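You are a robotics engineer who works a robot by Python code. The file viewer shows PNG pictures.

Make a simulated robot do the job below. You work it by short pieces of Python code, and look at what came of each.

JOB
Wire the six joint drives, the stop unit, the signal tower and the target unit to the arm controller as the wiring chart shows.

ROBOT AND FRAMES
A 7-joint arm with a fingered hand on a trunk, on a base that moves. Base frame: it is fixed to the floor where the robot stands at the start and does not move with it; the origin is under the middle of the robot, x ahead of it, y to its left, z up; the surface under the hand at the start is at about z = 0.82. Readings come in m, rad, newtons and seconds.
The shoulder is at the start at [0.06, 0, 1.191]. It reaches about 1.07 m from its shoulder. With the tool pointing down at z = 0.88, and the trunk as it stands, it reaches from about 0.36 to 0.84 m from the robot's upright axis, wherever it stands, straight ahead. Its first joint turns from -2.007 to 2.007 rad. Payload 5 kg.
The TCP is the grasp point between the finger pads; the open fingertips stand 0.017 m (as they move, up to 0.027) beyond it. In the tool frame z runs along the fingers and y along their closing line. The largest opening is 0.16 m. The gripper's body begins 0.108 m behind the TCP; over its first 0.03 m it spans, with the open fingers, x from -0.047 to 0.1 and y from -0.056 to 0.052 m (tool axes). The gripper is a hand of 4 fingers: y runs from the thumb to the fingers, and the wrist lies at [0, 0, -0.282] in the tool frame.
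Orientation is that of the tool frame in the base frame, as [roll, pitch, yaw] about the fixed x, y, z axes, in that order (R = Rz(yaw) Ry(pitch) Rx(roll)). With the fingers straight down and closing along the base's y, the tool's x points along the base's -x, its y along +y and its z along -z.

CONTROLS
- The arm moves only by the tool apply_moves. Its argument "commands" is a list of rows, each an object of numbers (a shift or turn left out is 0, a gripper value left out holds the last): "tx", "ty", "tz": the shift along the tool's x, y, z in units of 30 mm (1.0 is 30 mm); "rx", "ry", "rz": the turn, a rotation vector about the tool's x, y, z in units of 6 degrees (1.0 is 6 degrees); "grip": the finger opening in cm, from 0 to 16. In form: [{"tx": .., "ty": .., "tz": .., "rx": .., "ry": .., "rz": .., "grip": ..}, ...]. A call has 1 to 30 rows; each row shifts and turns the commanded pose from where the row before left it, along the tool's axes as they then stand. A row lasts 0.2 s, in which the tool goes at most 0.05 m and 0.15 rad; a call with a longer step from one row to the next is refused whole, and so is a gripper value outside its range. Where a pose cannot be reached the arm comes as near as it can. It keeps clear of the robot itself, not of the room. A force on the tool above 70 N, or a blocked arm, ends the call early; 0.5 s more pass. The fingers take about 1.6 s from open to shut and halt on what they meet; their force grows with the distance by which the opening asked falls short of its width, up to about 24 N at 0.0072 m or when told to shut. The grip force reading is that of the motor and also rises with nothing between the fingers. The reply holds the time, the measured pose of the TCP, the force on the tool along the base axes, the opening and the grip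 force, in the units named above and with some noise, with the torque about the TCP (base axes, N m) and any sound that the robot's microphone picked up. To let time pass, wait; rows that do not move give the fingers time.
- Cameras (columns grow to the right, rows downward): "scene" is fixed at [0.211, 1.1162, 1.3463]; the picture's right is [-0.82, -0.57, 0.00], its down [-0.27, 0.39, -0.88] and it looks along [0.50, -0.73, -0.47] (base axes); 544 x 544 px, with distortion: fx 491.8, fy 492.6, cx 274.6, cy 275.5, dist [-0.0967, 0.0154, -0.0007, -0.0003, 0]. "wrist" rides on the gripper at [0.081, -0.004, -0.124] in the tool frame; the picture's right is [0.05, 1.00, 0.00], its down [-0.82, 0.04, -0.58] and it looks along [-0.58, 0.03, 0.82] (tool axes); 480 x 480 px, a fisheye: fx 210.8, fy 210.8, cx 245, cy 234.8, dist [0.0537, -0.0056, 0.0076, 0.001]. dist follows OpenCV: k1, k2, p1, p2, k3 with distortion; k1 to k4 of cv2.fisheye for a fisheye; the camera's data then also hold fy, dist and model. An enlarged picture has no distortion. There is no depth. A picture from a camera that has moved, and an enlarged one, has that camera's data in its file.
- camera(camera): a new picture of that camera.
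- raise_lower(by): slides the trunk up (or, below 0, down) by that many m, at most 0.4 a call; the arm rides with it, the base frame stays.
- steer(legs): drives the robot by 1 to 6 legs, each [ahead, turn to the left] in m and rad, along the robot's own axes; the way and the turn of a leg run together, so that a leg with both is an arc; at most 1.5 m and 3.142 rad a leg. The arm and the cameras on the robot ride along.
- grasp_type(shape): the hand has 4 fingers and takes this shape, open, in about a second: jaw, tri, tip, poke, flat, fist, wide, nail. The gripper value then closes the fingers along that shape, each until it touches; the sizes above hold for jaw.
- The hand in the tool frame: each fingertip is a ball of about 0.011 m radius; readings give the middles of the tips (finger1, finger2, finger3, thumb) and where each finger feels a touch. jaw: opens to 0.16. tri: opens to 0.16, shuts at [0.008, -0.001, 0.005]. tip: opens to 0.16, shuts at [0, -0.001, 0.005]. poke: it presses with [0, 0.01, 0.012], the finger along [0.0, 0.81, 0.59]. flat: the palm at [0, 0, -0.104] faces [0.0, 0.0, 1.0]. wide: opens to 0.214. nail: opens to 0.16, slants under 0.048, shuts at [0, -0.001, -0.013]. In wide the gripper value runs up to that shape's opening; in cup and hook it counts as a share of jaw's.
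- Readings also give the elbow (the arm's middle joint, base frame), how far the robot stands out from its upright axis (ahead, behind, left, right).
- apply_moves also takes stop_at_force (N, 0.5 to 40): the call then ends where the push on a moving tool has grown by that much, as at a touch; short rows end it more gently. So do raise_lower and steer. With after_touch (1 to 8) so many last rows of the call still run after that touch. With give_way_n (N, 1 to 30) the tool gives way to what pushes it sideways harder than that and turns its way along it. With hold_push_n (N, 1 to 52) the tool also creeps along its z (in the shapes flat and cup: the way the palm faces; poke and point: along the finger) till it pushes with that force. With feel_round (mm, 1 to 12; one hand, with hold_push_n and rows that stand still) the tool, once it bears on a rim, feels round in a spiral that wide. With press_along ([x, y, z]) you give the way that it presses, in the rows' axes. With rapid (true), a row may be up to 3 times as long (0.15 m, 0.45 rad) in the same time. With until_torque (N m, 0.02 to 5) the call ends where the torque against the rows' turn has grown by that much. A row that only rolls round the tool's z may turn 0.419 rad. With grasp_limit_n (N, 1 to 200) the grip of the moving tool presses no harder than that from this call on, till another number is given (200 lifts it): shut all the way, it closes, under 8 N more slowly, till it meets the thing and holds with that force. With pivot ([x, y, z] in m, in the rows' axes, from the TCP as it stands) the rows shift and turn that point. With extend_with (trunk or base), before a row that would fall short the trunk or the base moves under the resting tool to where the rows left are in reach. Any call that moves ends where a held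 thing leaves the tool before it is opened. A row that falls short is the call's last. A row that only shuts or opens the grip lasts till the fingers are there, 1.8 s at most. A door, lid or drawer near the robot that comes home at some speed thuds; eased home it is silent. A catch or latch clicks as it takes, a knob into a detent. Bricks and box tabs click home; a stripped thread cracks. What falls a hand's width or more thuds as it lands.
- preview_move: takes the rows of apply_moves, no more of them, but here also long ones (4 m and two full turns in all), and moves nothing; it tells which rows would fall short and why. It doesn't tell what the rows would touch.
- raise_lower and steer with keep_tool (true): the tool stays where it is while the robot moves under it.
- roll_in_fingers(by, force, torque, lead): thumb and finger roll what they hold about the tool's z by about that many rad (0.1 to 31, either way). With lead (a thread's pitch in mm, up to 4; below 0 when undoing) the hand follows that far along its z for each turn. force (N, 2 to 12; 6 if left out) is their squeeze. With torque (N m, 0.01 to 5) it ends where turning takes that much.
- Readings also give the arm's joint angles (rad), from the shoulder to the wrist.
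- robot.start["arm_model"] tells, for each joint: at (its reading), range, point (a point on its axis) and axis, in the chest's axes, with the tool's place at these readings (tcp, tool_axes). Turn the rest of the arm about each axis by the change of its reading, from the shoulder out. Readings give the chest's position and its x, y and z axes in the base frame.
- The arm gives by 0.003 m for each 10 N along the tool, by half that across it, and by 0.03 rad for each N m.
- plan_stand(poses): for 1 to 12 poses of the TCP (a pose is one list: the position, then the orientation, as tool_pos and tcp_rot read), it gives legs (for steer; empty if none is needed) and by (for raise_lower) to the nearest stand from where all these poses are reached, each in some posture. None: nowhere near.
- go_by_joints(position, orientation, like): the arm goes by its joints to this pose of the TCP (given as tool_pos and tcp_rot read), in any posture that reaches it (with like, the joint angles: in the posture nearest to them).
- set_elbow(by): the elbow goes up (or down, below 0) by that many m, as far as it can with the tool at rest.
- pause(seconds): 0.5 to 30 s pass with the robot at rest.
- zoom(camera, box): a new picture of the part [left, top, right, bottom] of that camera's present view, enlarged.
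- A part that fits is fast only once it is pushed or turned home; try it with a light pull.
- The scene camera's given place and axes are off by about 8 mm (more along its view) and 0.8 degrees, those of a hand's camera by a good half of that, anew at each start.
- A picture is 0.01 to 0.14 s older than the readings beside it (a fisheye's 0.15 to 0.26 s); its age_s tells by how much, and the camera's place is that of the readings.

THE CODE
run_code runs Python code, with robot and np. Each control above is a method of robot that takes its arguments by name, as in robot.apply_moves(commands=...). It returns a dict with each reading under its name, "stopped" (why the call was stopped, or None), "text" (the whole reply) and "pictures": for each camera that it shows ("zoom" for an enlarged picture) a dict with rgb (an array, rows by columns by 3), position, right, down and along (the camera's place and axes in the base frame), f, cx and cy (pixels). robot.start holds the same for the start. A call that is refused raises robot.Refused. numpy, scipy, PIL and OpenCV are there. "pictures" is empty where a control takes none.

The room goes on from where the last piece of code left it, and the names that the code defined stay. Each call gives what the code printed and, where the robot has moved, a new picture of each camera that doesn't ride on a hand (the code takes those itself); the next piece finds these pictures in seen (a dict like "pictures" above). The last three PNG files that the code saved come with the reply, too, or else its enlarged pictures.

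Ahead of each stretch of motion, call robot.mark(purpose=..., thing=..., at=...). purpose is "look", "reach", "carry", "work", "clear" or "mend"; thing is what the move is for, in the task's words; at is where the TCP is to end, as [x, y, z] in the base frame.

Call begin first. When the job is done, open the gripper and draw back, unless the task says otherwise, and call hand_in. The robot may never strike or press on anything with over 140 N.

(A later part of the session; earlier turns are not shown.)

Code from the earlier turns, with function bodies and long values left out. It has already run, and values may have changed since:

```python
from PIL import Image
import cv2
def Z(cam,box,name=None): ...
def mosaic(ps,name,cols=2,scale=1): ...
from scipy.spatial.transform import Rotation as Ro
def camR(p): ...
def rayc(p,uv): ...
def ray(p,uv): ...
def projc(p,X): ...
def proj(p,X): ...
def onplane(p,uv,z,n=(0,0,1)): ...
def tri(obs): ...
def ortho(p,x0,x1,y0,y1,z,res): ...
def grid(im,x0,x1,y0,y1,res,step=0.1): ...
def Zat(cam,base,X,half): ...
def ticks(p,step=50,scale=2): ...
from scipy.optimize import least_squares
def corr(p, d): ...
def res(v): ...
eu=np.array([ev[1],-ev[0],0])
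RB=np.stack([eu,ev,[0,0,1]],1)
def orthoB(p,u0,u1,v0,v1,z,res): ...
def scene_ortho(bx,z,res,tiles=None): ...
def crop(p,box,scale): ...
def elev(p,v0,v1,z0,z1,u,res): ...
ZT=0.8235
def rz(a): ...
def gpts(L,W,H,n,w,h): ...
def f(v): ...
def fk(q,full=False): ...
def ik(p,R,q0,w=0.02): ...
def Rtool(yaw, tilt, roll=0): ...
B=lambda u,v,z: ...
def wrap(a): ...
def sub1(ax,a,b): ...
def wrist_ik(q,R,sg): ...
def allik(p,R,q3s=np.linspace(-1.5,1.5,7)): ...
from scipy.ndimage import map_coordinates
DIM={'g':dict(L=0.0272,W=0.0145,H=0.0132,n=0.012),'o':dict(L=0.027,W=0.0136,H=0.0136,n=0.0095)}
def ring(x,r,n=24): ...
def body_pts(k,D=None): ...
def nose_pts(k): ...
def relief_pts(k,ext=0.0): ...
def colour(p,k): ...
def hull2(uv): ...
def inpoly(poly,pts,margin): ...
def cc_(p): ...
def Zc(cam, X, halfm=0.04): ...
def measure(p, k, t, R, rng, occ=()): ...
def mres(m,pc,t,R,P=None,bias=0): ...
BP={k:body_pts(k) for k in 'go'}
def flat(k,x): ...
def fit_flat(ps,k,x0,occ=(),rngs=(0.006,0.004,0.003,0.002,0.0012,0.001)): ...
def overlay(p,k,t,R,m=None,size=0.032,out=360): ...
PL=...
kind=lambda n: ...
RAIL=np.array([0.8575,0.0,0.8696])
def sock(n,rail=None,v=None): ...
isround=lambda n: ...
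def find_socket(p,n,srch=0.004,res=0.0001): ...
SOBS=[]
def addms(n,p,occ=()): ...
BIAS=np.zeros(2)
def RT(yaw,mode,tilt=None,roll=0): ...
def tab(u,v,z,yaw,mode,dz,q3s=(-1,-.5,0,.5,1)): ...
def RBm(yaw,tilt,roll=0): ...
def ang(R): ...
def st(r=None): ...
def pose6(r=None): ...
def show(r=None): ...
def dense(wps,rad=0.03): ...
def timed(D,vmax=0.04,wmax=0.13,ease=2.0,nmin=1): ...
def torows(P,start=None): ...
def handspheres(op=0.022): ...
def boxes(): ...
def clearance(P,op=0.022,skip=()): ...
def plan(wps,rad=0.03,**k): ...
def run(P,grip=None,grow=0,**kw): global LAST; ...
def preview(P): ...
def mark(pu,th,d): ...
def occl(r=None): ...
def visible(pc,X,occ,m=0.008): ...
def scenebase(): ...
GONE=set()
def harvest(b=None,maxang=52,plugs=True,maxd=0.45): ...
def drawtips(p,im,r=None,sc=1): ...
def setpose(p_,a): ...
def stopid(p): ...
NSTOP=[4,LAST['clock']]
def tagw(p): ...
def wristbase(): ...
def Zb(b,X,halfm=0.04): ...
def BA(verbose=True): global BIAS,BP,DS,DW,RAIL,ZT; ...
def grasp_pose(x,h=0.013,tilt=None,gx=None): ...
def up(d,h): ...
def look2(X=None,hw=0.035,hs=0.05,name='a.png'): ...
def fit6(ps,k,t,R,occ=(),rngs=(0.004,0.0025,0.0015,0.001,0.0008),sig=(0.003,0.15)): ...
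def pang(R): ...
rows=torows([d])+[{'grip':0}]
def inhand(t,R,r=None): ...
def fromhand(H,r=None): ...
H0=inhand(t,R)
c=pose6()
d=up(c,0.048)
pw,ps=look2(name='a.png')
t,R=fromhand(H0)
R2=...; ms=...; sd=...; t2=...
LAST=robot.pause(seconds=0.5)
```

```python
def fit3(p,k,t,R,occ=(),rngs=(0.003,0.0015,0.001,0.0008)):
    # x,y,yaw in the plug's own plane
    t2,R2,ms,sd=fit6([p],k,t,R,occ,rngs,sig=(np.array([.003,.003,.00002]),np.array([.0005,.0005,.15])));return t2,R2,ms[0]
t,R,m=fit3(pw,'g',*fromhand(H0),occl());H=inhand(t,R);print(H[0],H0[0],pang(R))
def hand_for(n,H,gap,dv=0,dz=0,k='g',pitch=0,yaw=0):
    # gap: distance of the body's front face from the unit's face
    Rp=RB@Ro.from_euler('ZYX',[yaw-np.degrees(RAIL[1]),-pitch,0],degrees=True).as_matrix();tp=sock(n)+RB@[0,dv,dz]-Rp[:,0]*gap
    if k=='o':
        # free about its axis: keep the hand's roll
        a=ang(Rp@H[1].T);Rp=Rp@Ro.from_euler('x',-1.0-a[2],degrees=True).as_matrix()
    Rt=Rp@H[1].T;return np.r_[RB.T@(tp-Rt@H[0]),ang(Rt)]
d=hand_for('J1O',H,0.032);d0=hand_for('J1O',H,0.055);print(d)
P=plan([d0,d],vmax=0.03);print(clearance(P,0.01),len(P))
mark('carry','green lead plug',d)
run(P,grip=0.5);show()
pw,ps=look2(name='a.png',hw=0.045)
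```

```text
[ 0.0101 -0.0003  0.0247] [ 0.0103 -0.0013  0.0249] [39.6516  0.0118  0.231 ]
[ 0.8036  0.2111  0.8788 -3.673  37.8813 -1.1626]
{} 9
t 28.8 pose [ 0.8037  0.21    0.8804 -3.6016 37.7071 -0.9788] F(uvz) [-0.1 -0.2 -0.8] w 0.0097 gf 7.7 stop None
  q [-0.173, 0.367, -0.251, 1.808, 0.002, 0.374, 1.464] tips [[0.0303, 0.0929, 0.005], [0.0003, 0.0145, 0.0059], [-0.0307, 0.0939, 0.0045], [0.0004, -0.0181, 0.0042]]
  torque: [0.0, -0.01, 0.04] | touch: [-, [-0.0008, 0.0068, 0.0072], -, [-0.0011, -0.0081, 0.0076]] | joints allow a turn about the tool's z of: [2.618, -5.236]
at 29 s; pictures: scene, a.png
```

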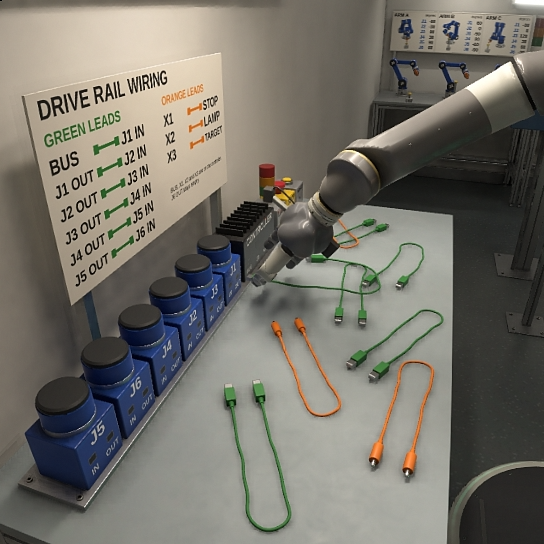

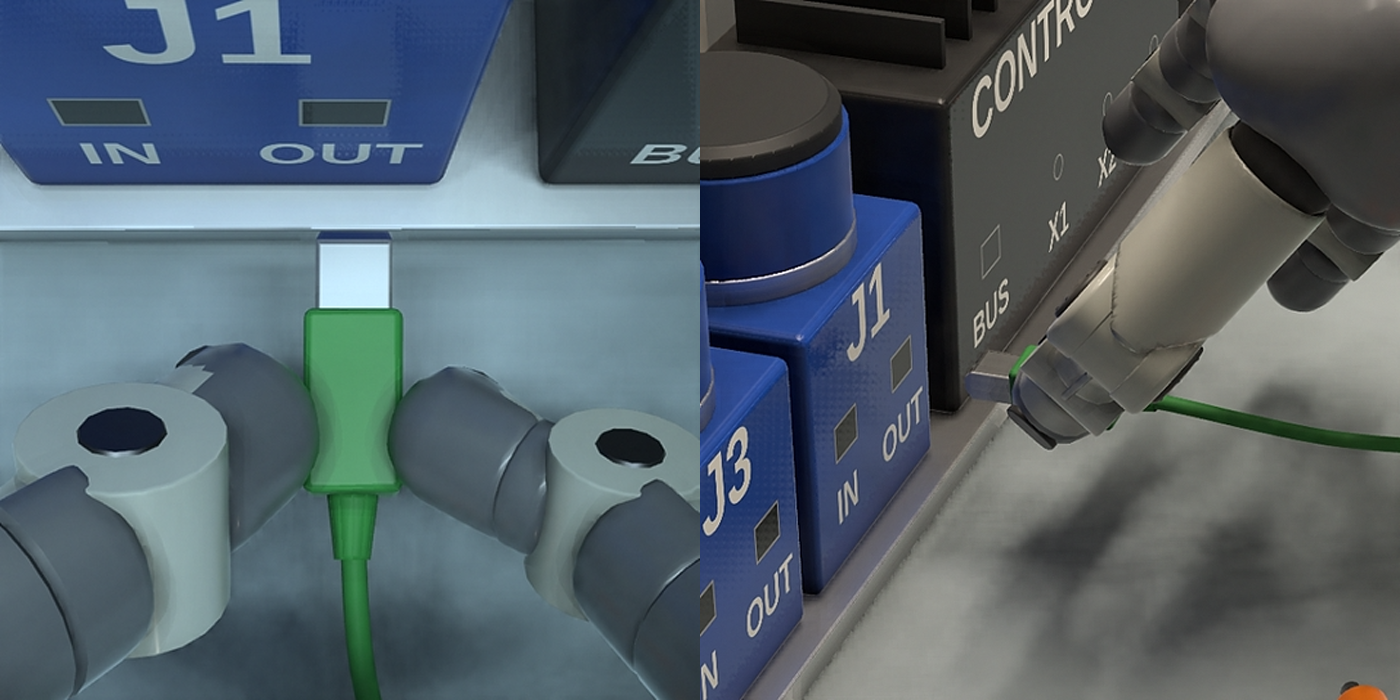

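```python
a=Z('scene',[270,200,450,380],'b.png')
Image.fromarray(wristbase()['rgb']).resize((900,900)).save('c.png')
t,R,m=fit3(pw,'g',*fromhand(H),occl());H=inhand(t,R);print(H[0],RB.T@t,pang(R),'nose',RB.T@(t+R[:,0]*0.012-sock('J1O')))
for n in('J1O','J1I'):
    o=find_socket(pw,n);print(n,o and (o['q'],o['dv'],o['dz']))
    if o and o['q']>0.9:SOBS.append(o)
ps=Zb(scenebase(),t)
mosaic([overlay(pw,'g',t,R,m,out=600),overlay(ps,'g',t,R,out=600)],'a.png')
```

```text
[ 0.0097 -0.0005  0.0244] [0.8262 0.2089 0.867 ] [-0.3213 -0.163   0.1967] nose [-0.0205 -0.0009  0.0015]
J1O (np.float32(0.95502657), -0.0002, 0.0004)
J1I None
at 29 s; pictures: b.png, c.png, a.png
```

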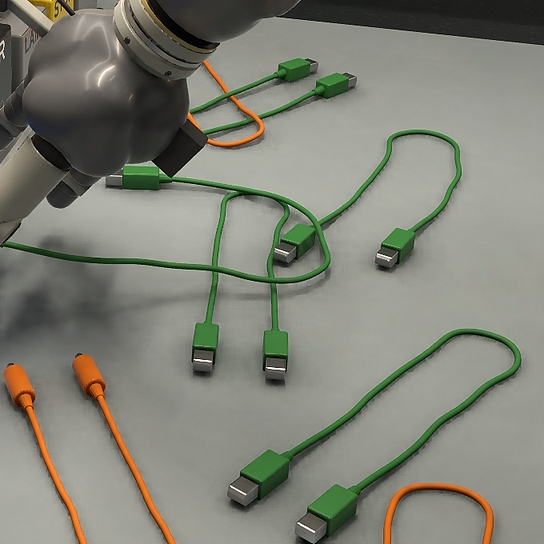

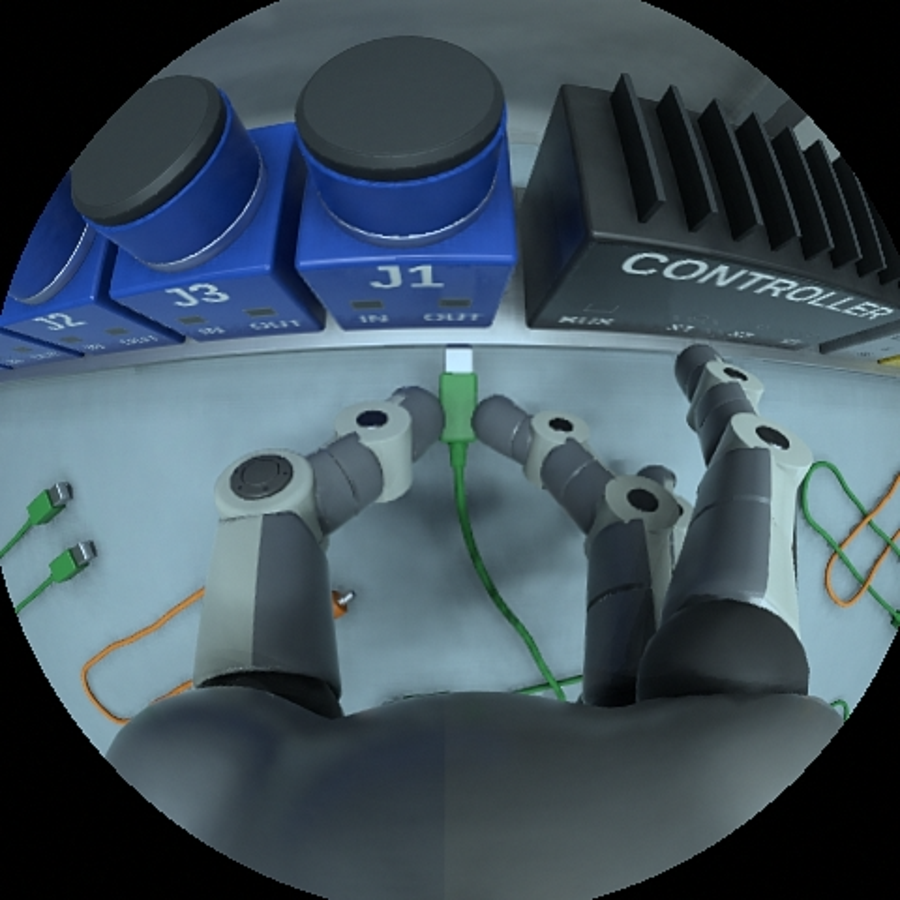

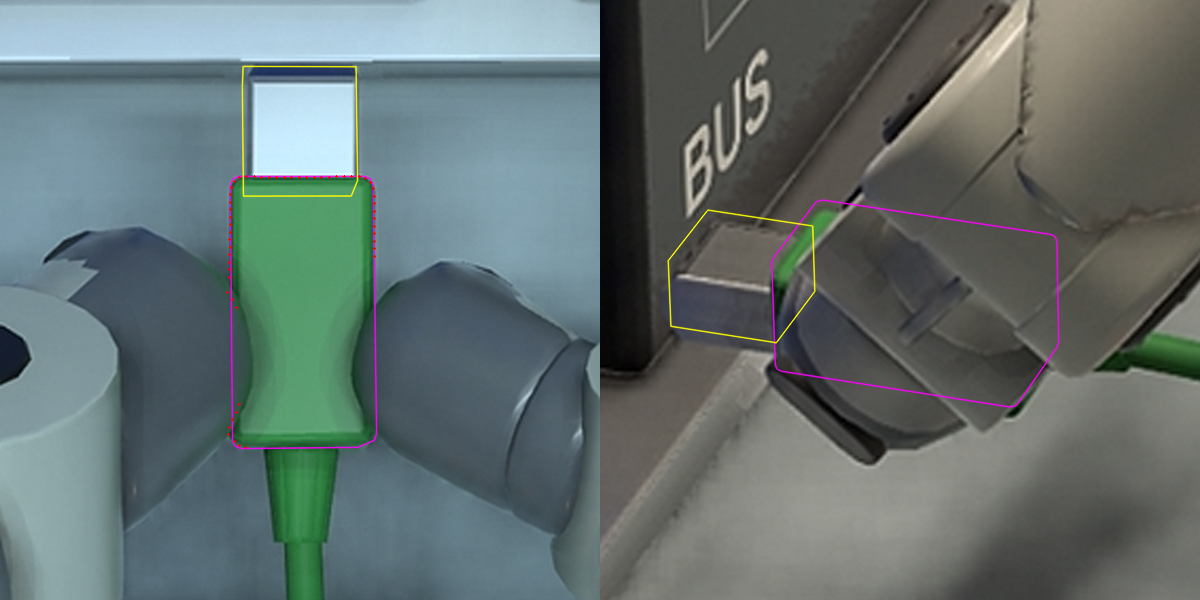

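```python
T=np.array(LAST['fingertips'])
def idle_clear(d,T=None):
    T=np.array(LAST['fingertips']) if T is None else T
    X=RB.T@RBm(*d[3:])@T[0]+d[:3];return RAIL[0]-X[0]-0.011,X
for yaw in(0,-2,-4,-6):
    d=hand_for('J1O',H,0,yaw=yaw);print(yaw,idle_clear(d))
PIN=np.array([0,-0.0005,0.006])
def pivot(d,dt):
    c=d[:3]+RB.T@RBm(*d[3:])@PIN;e=d.copy();e[4]+=dt;e[:3]=c-RB.T@RBm(*e[3:])@PIN;return e
for dt in(10,15,20,25):print(dt,idle_clear(pivot(hand_for('J1O',H,0,yaw=-2),dt)))
# nose height from the scene picture
def nose_edges(k,cl):
    n=DIM[k]['n'];s=np.sign(cl[1]);xs=np.linspace(0.002,n-0.003,12)
    if k=='g': return [np.c_[xs,np.full(12,y),np.full(12,z)] for y,z in((s*.0059,.004),(s*.0059,-.004),(-s*.0059,.004))]
    a=np.array([0,-cl[2],cl[1]]);a/=np.linalg.norm(a)
    return [np.c_[xs,np.zeros((12,2))]+q*0.00275*a for q in(-1,1)]
def nose_dz(ps,k,t,R,rng=0.004):
    pc=cc_(ps);g=cv2.GaussianBlur(ps['rgb'].astype(np.float32),(0,0),0.8);cl=R.T@(pc['position']-t);E=nose_edges(k,cl);out=[]
    dzs=np.arange(-rng,rng,0.0001)
    for dz in dzs:
        sc=[]
        for e in E:
            uv=proj(pc,e@R.T+t+[0,0,dz]);dd=uv[-1]-uv[0];nn=np.array([dd[1],-dd[0]])/np.linalg.norm(dd)
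            f=lambda q:np.stack([map_coordinates(g[...,c],[q[:,1],q[:,0]],order=1) for c in range(3)],1)
            sc.append(np.median(np.linalg.norm(f(uv+1.2*nn)-f(uv-1.2*nn),axis=1)))
        out.append(sc)
    out=np.array(out);s=np.sqrt(out).sum(1);i=np.argmax(s);return dzs[i],out[i],dzs[np.argmax(out,0)]
print(nose_dz(ps,'g',t,R))
o=find_socket(ps,'J1O');print(o and(o['q'],o['dv'],o['dz']))
```

```text
0 (np.float64(-0.00999860097921067), array([0.8577, 0.1167, 0.8953]))
-2 (np.float64(-0.006755427985410612), array([0.8544, 0.1168, 0.8953]))
-4 (np.float64(-0.00351743525807734), array([0.8512, 0.117 , 0.8953]))
-6 (np.float64(-0.00028856779257501255), array([0.848 , 0.1173, 0.8953]))
10 (np.float64(-0.003056810851275838), array([0.8507, 0.1172, 0.8991]))
15 (np.float64(-0.000977101655938107), array([0.8486, 0.1175, 0.9007]))
20 (np.float64(0.0012354814045225752), array([0.8464, 0.1177, 0.9021]))
25 (np.float64(0.0035640992370218443), array([0.8441, 0.1179, 0.9034]))
(np.float64(-0.0012000000000000049), array([53.8054, 30.6207, 42.5108], dtype=float32), array([-0.0021, -0.0014, -0.0014]))
(np.float32(0.9871898), -0.0001, 0.0)
at 29 s; pictures: none, as the robot has not moved
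```

```python
t=t+[0,0,-0.0013];H=inhand(t,R)
YW=-3
P=np.r_[plan([hand_for('J1O',H,0.022,yaw=YW),hand_for('J1O',H,0.016,yaw=YW)],vmax=0.005,ease=1),[hand_for('J1O',H,g,yaw=YW) for g in np.arange(0.0145,0.0079,-0.0013)]]
mark('carry','green lead plug',P[-1])
run(P,stop_at_force=3.0);show();print(P[-1])
pw,ps=look2(name='a.png',hw=0.035,hs=0.035)
t,R,m=fit3(pw,'g',*fromhand(H),occl());print(inhand(t,R)[0],H[0],pang(R),'front',RB.T@(t-sock('J1O')),idle_clear(pose6()))
```

```text
t 32.2 pose [ 0.8256  0.2135  0.8802 -6.7418 38.338  -1.0154] F(uvz) [-1.4 -0.1 -0.1] w 0.0092 gf 8.0 stop stopped in row 11: the force on the tool changed by as much as was asked; the commanded pose now lies on the row's line, as far along as the tool got
  q [-0.244, 0.426, -0.323, 1.733, -0.028, 0.394, 1.559] tips [[0.0303, 0.0935, 0.004], [0.0003, 0.0145, 0.0059], [-0.0291, 0.0932, 0.0054], [0.0007, -0.0173, 0.005]]
  torque: [-0.01, -0.01, 0.0] | touch: [-, [-0.001, 0.0075, 0.0067], -, [-0.0022, -0.0078, 0.0078]] | joints allow a turn about the tool's z of: [2.443, -5.236] | stopped in row 11: the force on the tool changed by as much as was asked; the commanded pose now lies on the row's line, as far along as the tool got
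[ 0.8282  0.2123  0.8801 -6.3266 37.8811 -1.1658]
[ 0.0094 -0.0007  0.0258] [ 0.0089 -0.0006  0.0254] [-3.7299  0.465   0.1319] front [-0.0097  0.0016  0.0003] (np.float64(0.006917764506326984), array([0.8408, 0.1179, 0.8975]))
at 32 s; pictures: scene, a.png
```

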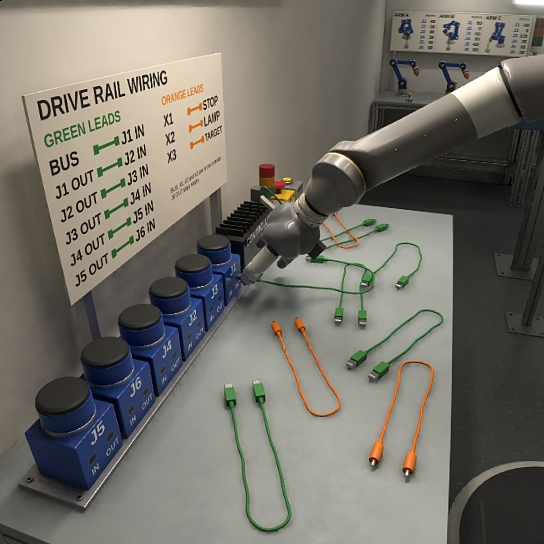

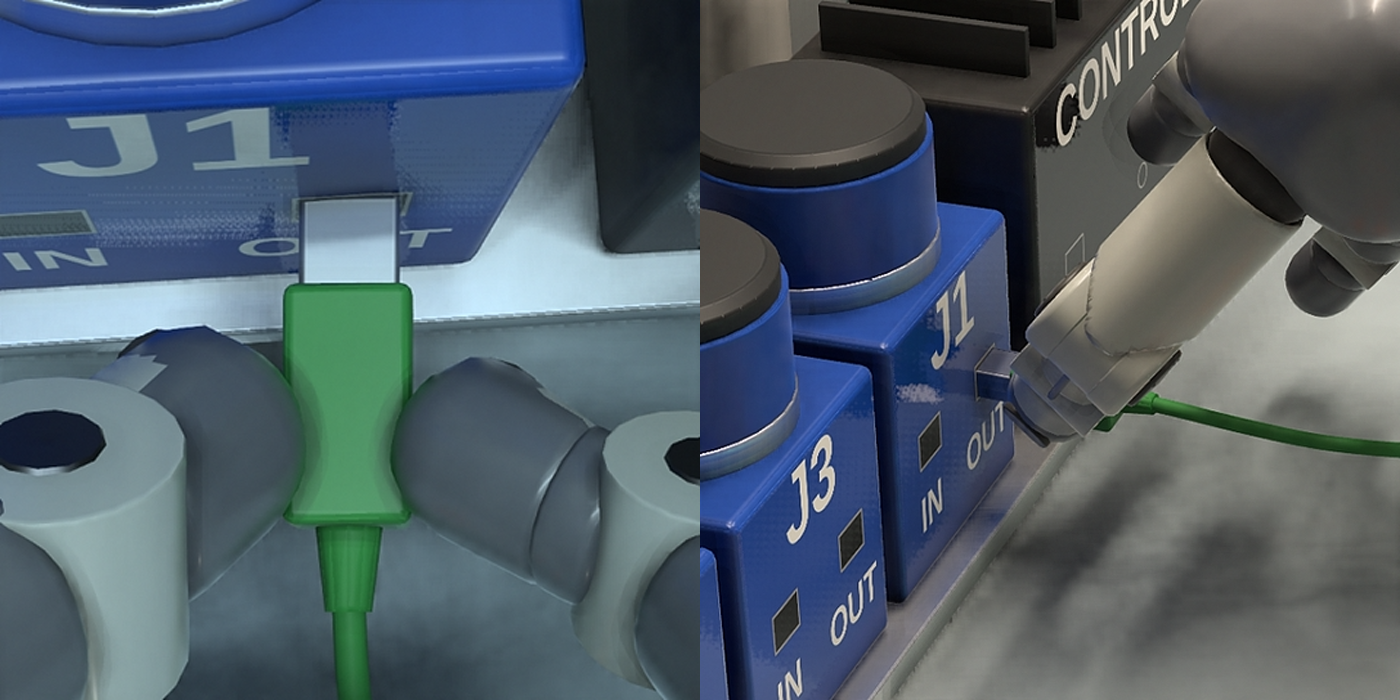

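```python
def mouth(n,name='a.png',k=None,t=None,R=None):
    ims=[];out=[]
    for b in(wristbase(),scenebase()):
        p=Zb(b,sock(n),0.02);pc=cc_(p);c=proj(pc,sock(n)-eu*0.004)[0];h=0.016*pc['f']/((sock(n)-pc['position'])@pc['along'])
        q=crop(pc,[c[0]-h,c[1]-h,c[0]+h,c[1]+h],600/(2*h));im=q['rgb'].copy()
        if t is not None:
            uv=proj(q,nose_pts(k)@R.T+t);cv2.polylines(im,[np.round(uv[hull2(uv)]*16).astype(np.int32)],True,(255,255,0),1,cv2.LINE_AA,4)
        ims.append(im);out.append(p)
    mosaic(ims,name);return out
pw2,ps2=mouth('J1O');print(nose_dz(ps2,'g',t,R))
```

```text
(np.float64(-0.00040000000000000625), array([68.4525, 25.3645, 12.6487], dtype=float32), array([-0.0007,  0.0001,  0.0007]))
at 32 s; pictures: a.png
```

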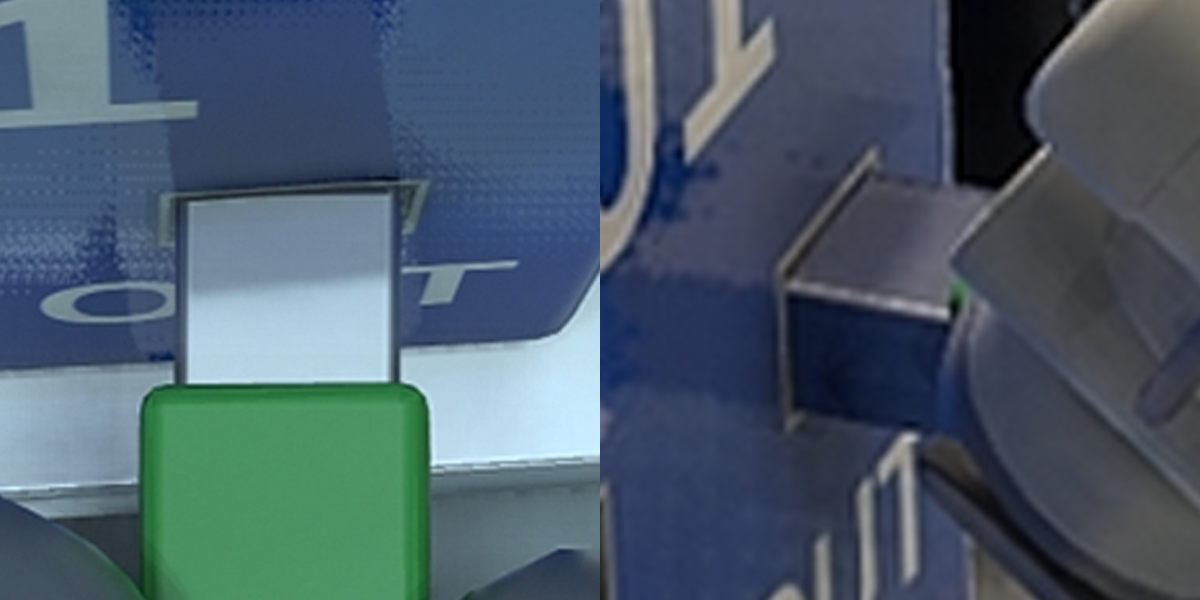

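```python
c=pose6();P=[]
for i in range(1,12):
    d=c.copy();d[0]+=0.001*i;d[1]-=0.0011*min(1,i/6);P.append(pivot(d,14*min(1,i/8)))
print([round(idle_clear(d)[0],4) for d in P])
mark('work','green lead plug into J1 OUT',P[-1])
run(np.array(P),stop_at_force=10.0);show()
pw,ps=look2(name='a.png',hw=0.035,hs=0.035)
pw2,ps2=mouth('J1O','b.png')
```

```text
[np.float64(0.0065), np.float64(0.0062), np.float64(0.0059), np.float64(0.0055), np.float64(0.0052), np.float64(0.005), np.float64(0.0047), np.float64(0.0045), np.float64(0.0035), np.float64(0.0025), np.float64(0.0015)]
t 34.2 pose [ 0.8252  0.2133  0.8786 -6.4534 47.969  -1.1354] F(uvz) [-5.3 -0.3  0.8] w 0.0098 gf 15.6 stop stopped in row 7: the force on the tool changed by as much as was asked; the commanded pose now lies on the row's line, as far along as the tool got
  q [-0.312, 0.401, -0.382, 1.885, 0.031, 0.061, 1.681] tips [[0.0303, 0.0935, 0.004], [0.0003, 0.0145, 0.0059], [-0.0291, 0.0932, 0.0054], [-0.0008, -0.0162, 0.0039]]
  torque: [0.01, 0.1, 0.02] | touch: [-, [-0.002, 0.0078, 0.0062], -, [-0.0017, -0.007, 0.0069]] | joints allow a turn about the tool's z of: [2.618, -5.934] | stopped in row 7: the force on the tool changed by as much as was asked; the commanded pose now lies on the row's line, as far along as the tool got
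at 34 s; pictures: scene, a.png, b.png
```

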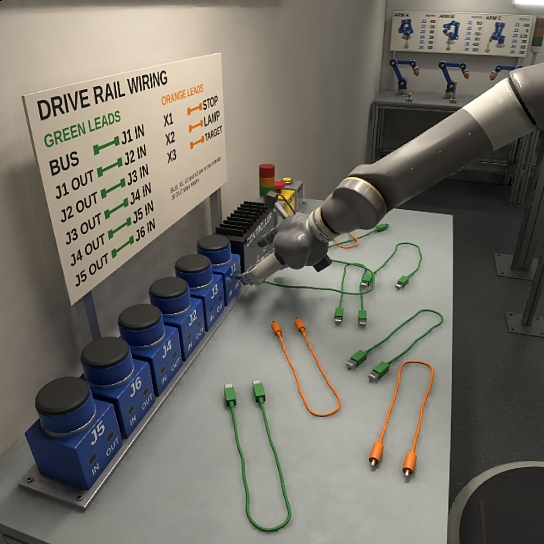

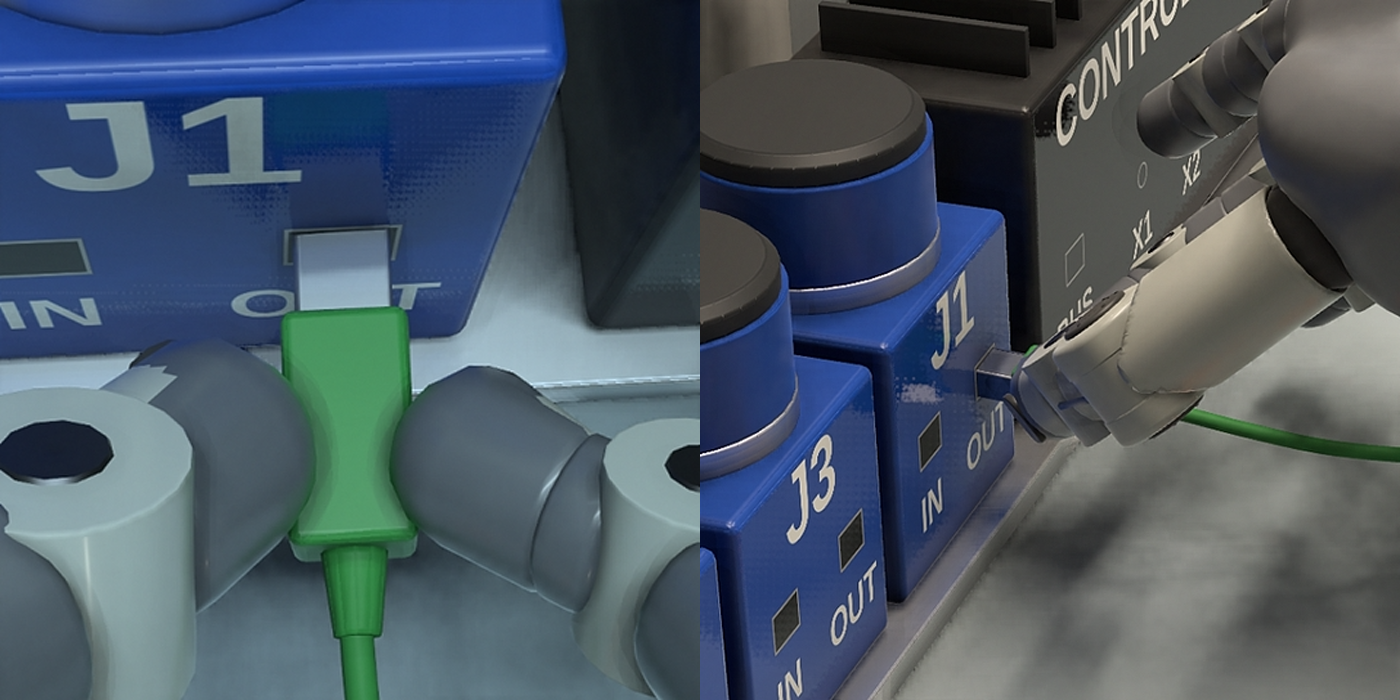

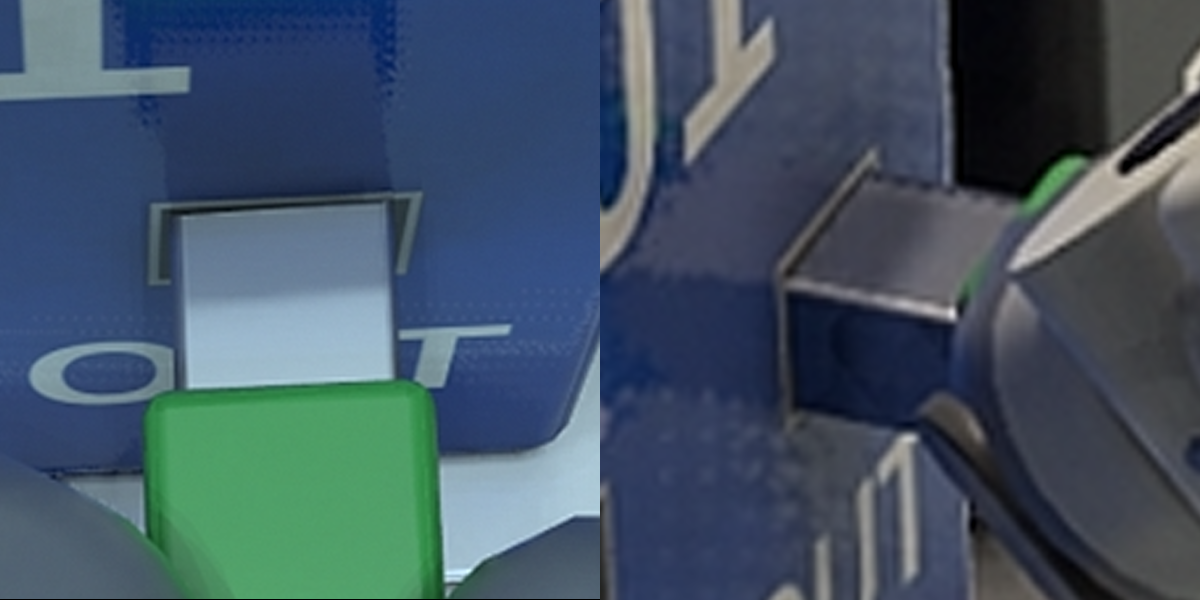

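```python
c=pose6();P=np.array([c+[0.001*i,0,0,0,0,0] for i in range(1,13)])
print([round(idle_clear(d)[0],4) for d in P])
mark('work','green lead plug into J1 OUT',P[-1])
run(P,stop_at_force=15.0);show()
pw,ps=look2(name='a.png',hw=0.035,hs=0.035)
pw2,ps2=mouth('J1O','b.png')
```

```text
[np.float64(0.0088), np.float64(0.0078), np.float64(0.0068), np.float64(0.0058), np.float64(0.0048), np.float64(0.0038), np.float64(0.0028), np.float64(0.0018), np.float64(0.0008), np.float64(-0.0002), np.float64(-0.0012), np.float64(-0.0022)]
t 36.9 pose [ 0.8367  0.2113  0.8802 -6.4542 48.7184 -1.3079] F(uvz) [-0.4 -0.8  0.1] w 0.005 gf 0.0 stop stopped in row 11: the held thing left the tool; the commanded pose is now the measured one
  q [-0.311, 0.424, -0.384, 1.855, 0.035, 0.056, 1.681] tips [[0.0295, 0.1259, -0.0157], [-0.0005, 0.0132, 0.0064], [-0.0296, 0.1244, -0.0135], [0.0006, -0.0149, 0.0035]]
  torque: [-0.03, -0.01, -0.02] | joints allow a turn about the tool's z of: [2.618, -5.934] | stopped in row 11: the held thing left the tool; the commanded pose is now the measured one
at 37 s; pictures: scene, a.png, b.png
```

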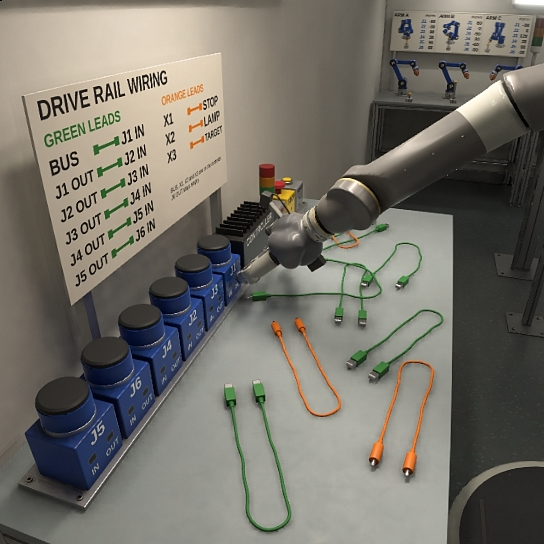

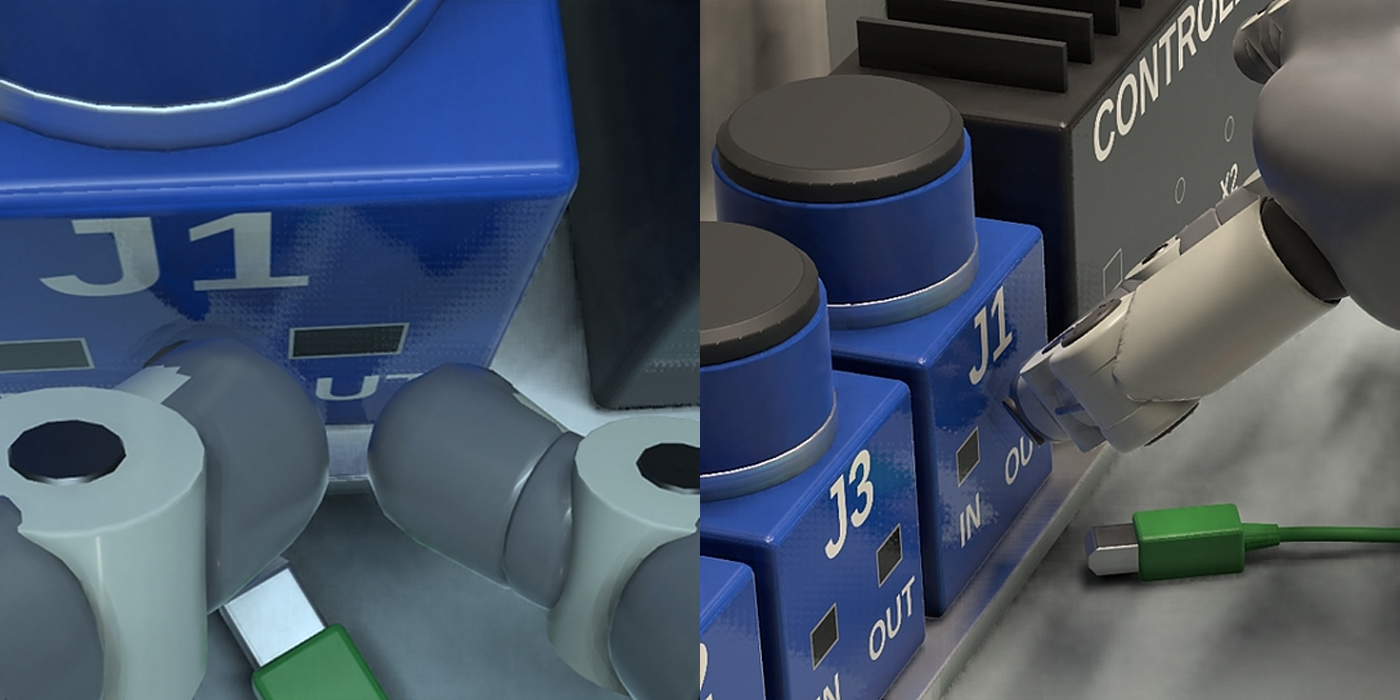

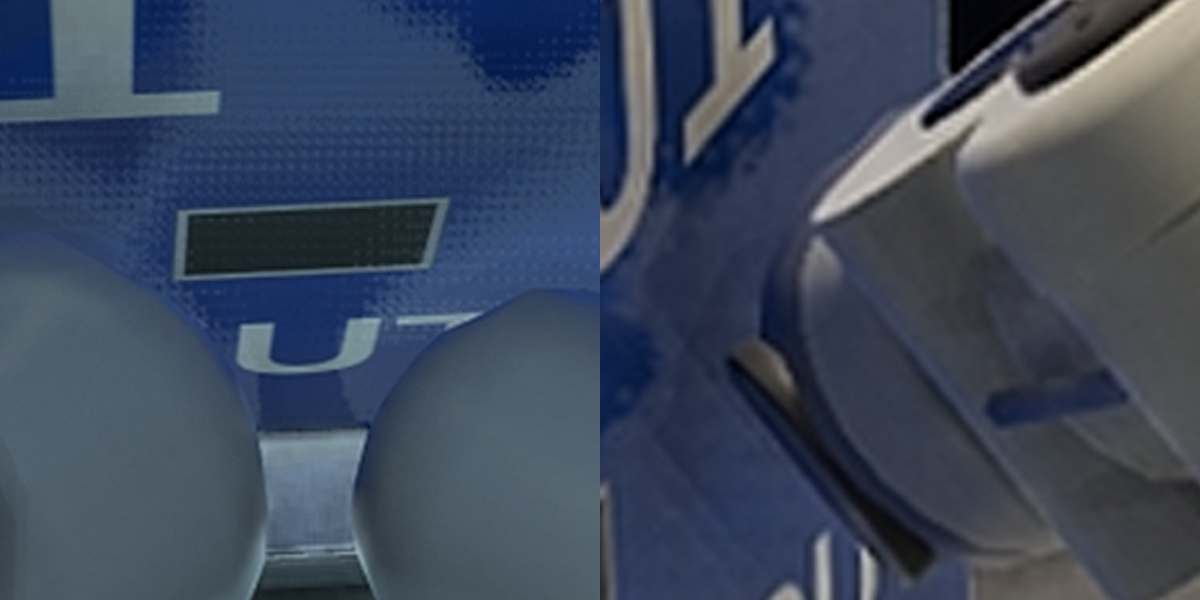

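```python
Sb=scenebase();Sc=cc_(Sb)
X=onplane(Sc,[(259,297)],ZT+0.007)[0];print(RB.T@X)
p1=Zb(Sb,X);
x,ms,e=fit_flat([p1],'g',[(RB.T@X)[0]+0.012,(RB.T@X)[1]+0.005,25]);print(x,e)
PL['G5b2']=x
t,R=flat('g',x)
def big(p,X,hw,out=600):
    pc=cc_(p);c=proj(pc,X)[0];h=hw*pc['f']/((X-pc['position'])@pc['along']);return crop(pc,[c[0]-h,c[1]-h,c[0]+h,c[1]+h],out/(2*h))
q1=big(p1,t+R[:,0]*0.003,0.016)
Wb=wristbase();q2=big(Zb(Wb,t),t+R[:,0]*0.003,0.016)
t3,R3=flat('g',PL['G2b']);q3=big(Zb(Sb,t3),t3+R3[:,0]*0.003,0.016)
t4,R4=flat('g',PL['G3a']);q4=big(Zb(Sb,t4),t4+R4[:,0]*0.003,0.016)
mosaic([q1,q2,q3,q4],'a.png')
o=find_socket(Zb(Wb,sock('J1O')),'J1O');o2=find_socket(Zb(Sb,sock('J5I')),'J5I');o3=find_socket(Zb(Sb,sock('J5O')),'J5O')
mosaic([o['im'],o2['im'],o3['im']],'b.png',cols=3,scale=1.6)
```

```text
[0.8128 0.2128 0.8264]
[ 0.8257  0.2163 27.3282] 0.2619154094785058
at 37 s; pictures: a.png, b.png
```

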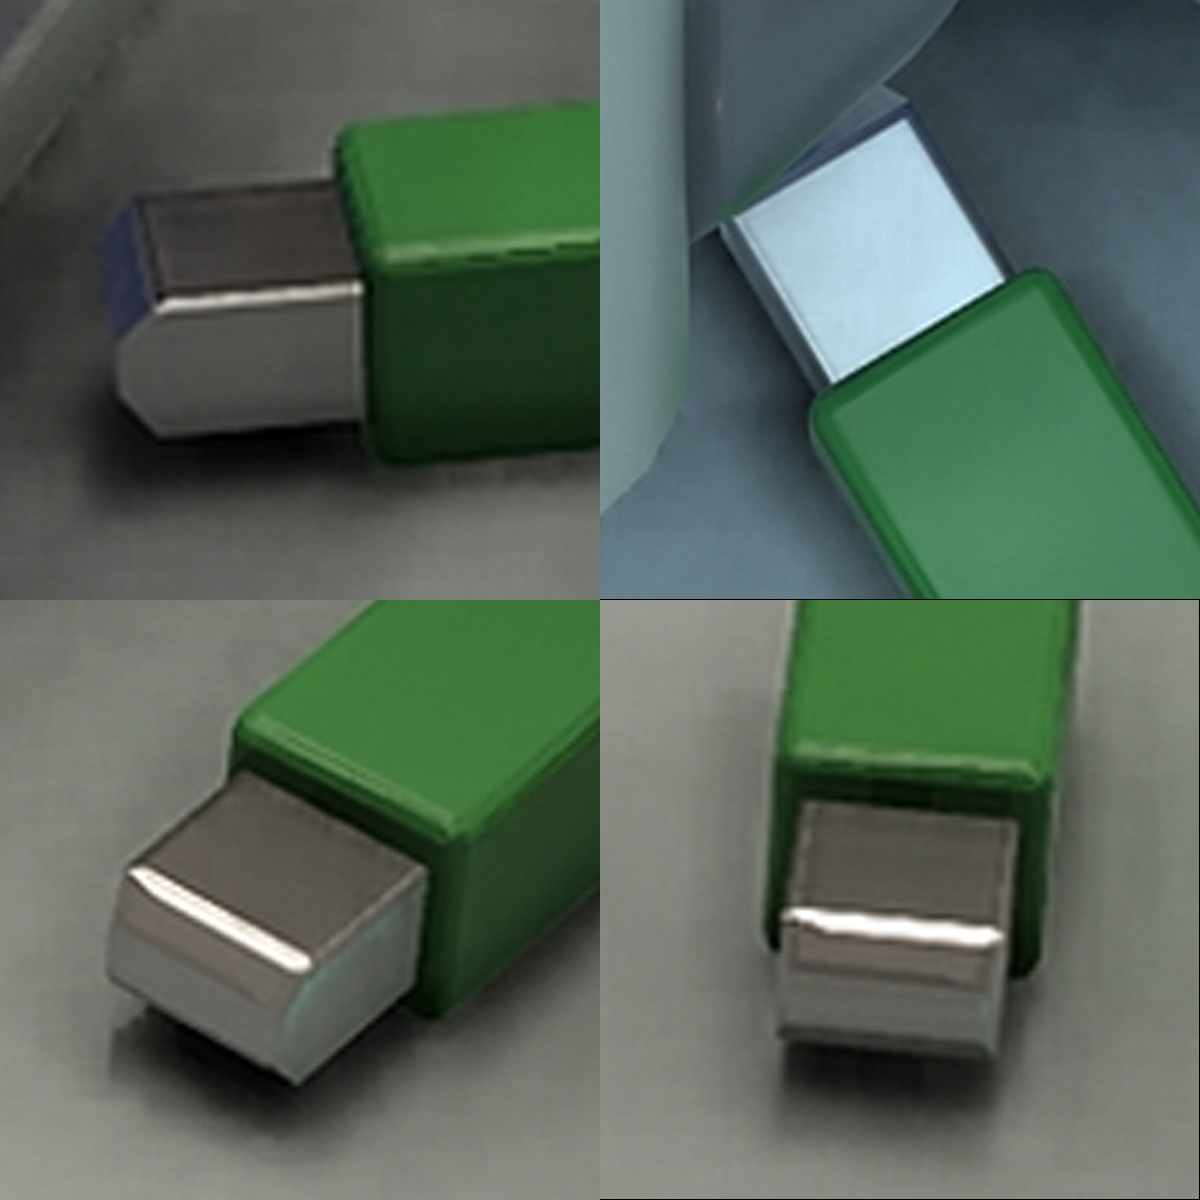

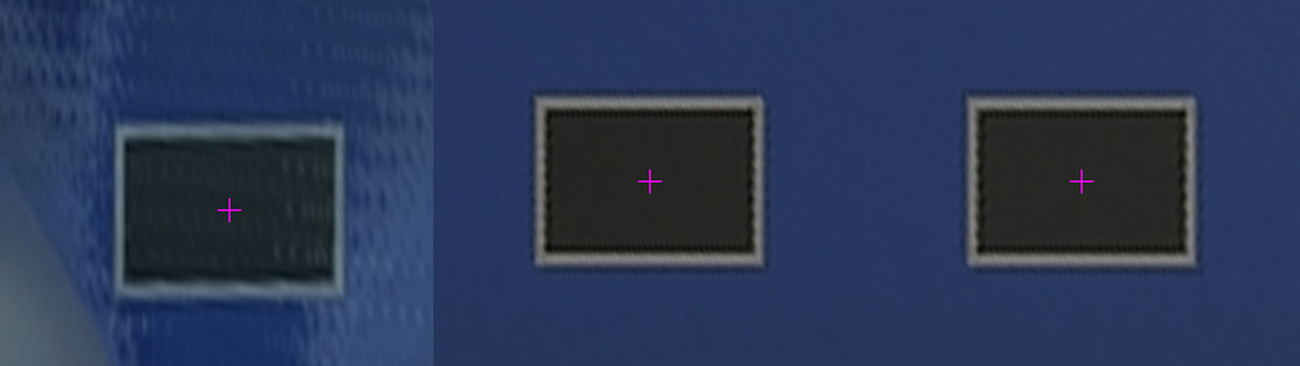

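```python
def grasp_pose(x,k='g',psi=8,df=0.002,tilt=38,roll=0.0,h=0.0156,lat=0.0):
    # df: how far the finger's centre lies behind the plug's rear face; h: thumb centre over the table
    u,v,yaw=x;a=np.radians(yaw);ex=np.array([np.cos(a),np.sin(a),0]);ey=np.array([-np.sin(a),np.cos(a),0])
    Rh=RB.T@RBm(yaw-psi,tilt,roll)
    F=Rh@np.array([0.0002,0.0150,0.0059]);Th=Rh@np.array([-0.0002,-0.0166,0.0040])
    o=np.array([u,v,0.0])
    p=o+ex*(-(DIM[k]['L']+df)-F@ex)+ey*(lat-((Rh@np.array([0,0.0,0.005]))@ey));p[2]=ZT+h-Th[2]
    return np.r_[p,yaw-psi,tilt,roll]
g=grasp_pose(PL['G5b2'],psi=13);hov=up(g,0.022);print(g,pose6())
for Tt in([[0.03,0.123,-0.0125]],[[0.03,0.093,0.005]]):print(idle_clear(g,np.array(Tt)))
c=pose6();mid=c.copy();mid[0]-=0.025
P=plan([mid,hov],vmax=0.02);print(clearance(P,0.024),len(P))
mark('mend','green lead plug',hov)
run(P,grip=2.4);show()
b=wristbase();t,R=flat('g',PL['G5b2']);p=Zb(b,t+R@[-.013,0,0],0.035)
x,ms,e=fit_flat([p],'g',PL['G5b2'],occl());print(x,e)
pw,ps=look2()
```

```text
[ 0.7989  0.2032  0.8383 14.3282 38.      0.    ] [ 0.8367  0.2113  0.8802 -6.4542 48.7184 -1.3079]
(np.float64(0.0028513203964451), array([0.8448, 0.088 , 0.8666]))
(np.float64(-0.000163349792803847), array([0.8478, 0.1197, 0.8528]))
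{'drives': 0.0078, 'cyl': 0.0128, 'ctl': 0.0038, 'fins': 0.0138} 7
t 39.0 pose [ 0.7993  0.2036  0.8594 14.4134 38.0446  0.1621] F(uvz) [ 0.1 -1.   0.2] w 0.0241 gf 0.1 stop None
  q [0.497, 0.421, 0.417, 1.819, 0.11, 0.365, 0.934] tips [[0.0302, 0.1254, -0.0157], [-0.0007, 0.0227, 0.0057], [-0.0301, 0.1241, -0.0152], [0.0002, -0.025, 0.0043]]
  torque: [0.01, -0.03, -0.06] | joints allow a turn about the tool's z of: [2.967, -4.887]
[ 0.8246  0.2172 27.9366] 0.6897525401849572
at 39 s; pictures: scene, a.png
```

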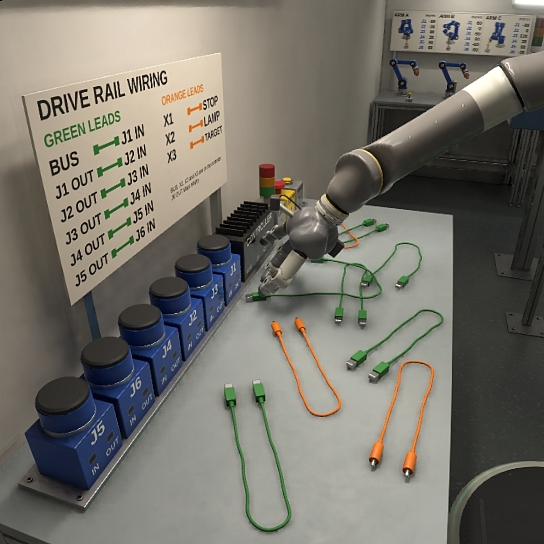

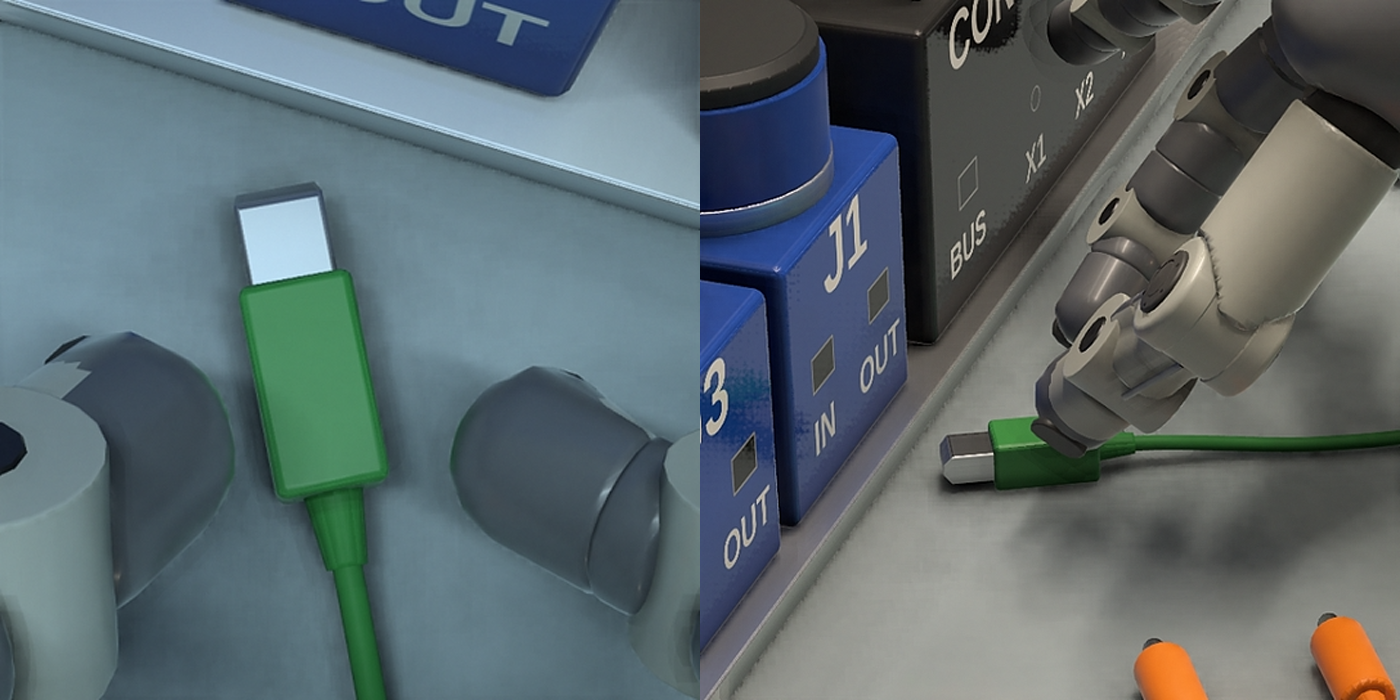

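```python
def tagw(p):
    if LAST['clock']!=NSTOP[1]: NSTOP[0]+=1;NSTOP[1]=LAST['clock']
    p['cam']='wrist';p['given']=(p['position'].copy(),camR(p));p['tool']=st();p['stop']=NSTOP[0];setpose(p,1.0);return p
def locate(k,x0):
    b=wristbase();t,R=flat(k,x0);p=Zb(b,t+R@[-.013,0,0],0.035)
    x,ms,e=fit_flat([p],k,x0,occl());print('plug',x,'rms %.2f n %d'%(e,len(ms[0]['I'])));return x,p
def rel(t,R):
    P0,Rt=st();T=np.array(LAST['fingertips'])
    print('  finger',((P0+Rt@T[1]-t)@R*1e3).round(1),'thumb',((P0+Rt@T[3]-t)@R*1e3).round(1),'psi %.1f'%(pang(R)[0]-pose6()[3]))
x,p=locate('g',PL['G5b2'])
g=grasp_pose(x,psi=13)
P=np.r_[plan([up(g,0.012),up(g,0.003)],rad=0.005,vmax=0.005,ease=1),[up(g,h) for h in np.arange(0.002,-0.0041,-0.001)]]
mark('mend','green lead plug',g)
run(P,stop_at_force=4.0);show()
x,p=locate('g',x);rel(*flat('g',x))
pw,ps=look2()
```

```text
plug [ 0.8252  0.2168 27.9823] rms 0.68 n 95
t 41.4 pose [ 0.7995  0.2053  0.8398 14.6975 37.9874 -0.2074] F(uvz) [-0.4 -0.7  0.8] w 0.025 gf 0.0 stop stopped in row 9: the force on the tool changed by as much as was asked; the commanded pose now lies on the row's line, as far along as the tool got
  q [0.501, 0.45, 0.424, 1.836, 0.122, 0.312, 0.925] tips [[0.0302, 0.1254, -0.0157], [-0.0007, 0.0227, 0.0057], [-0.0301, 0.1241, -0.0152], [0.0002, -0.025, 0.0043]]
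  torque: [-0.01, 0.01, 0.03] | touch: [-, -, -, [-0.0081, -0.0269, 0.0185]] | joints allow a turn about the tool's z of: [2.967, -4.887] | stopped in row 9: the force on the tool changed by as much as was asked; the commanded pose now lies on the row's line, as far along as the tool got
plug [ 0.8267  0.2178 27.297 ] rms 0.78 n 95
  finger [-32.  -21.5   8.6] thumb [-21.8  25.1  10.1] psi 12.6
at 41 s; pictures: scene, a.png
```

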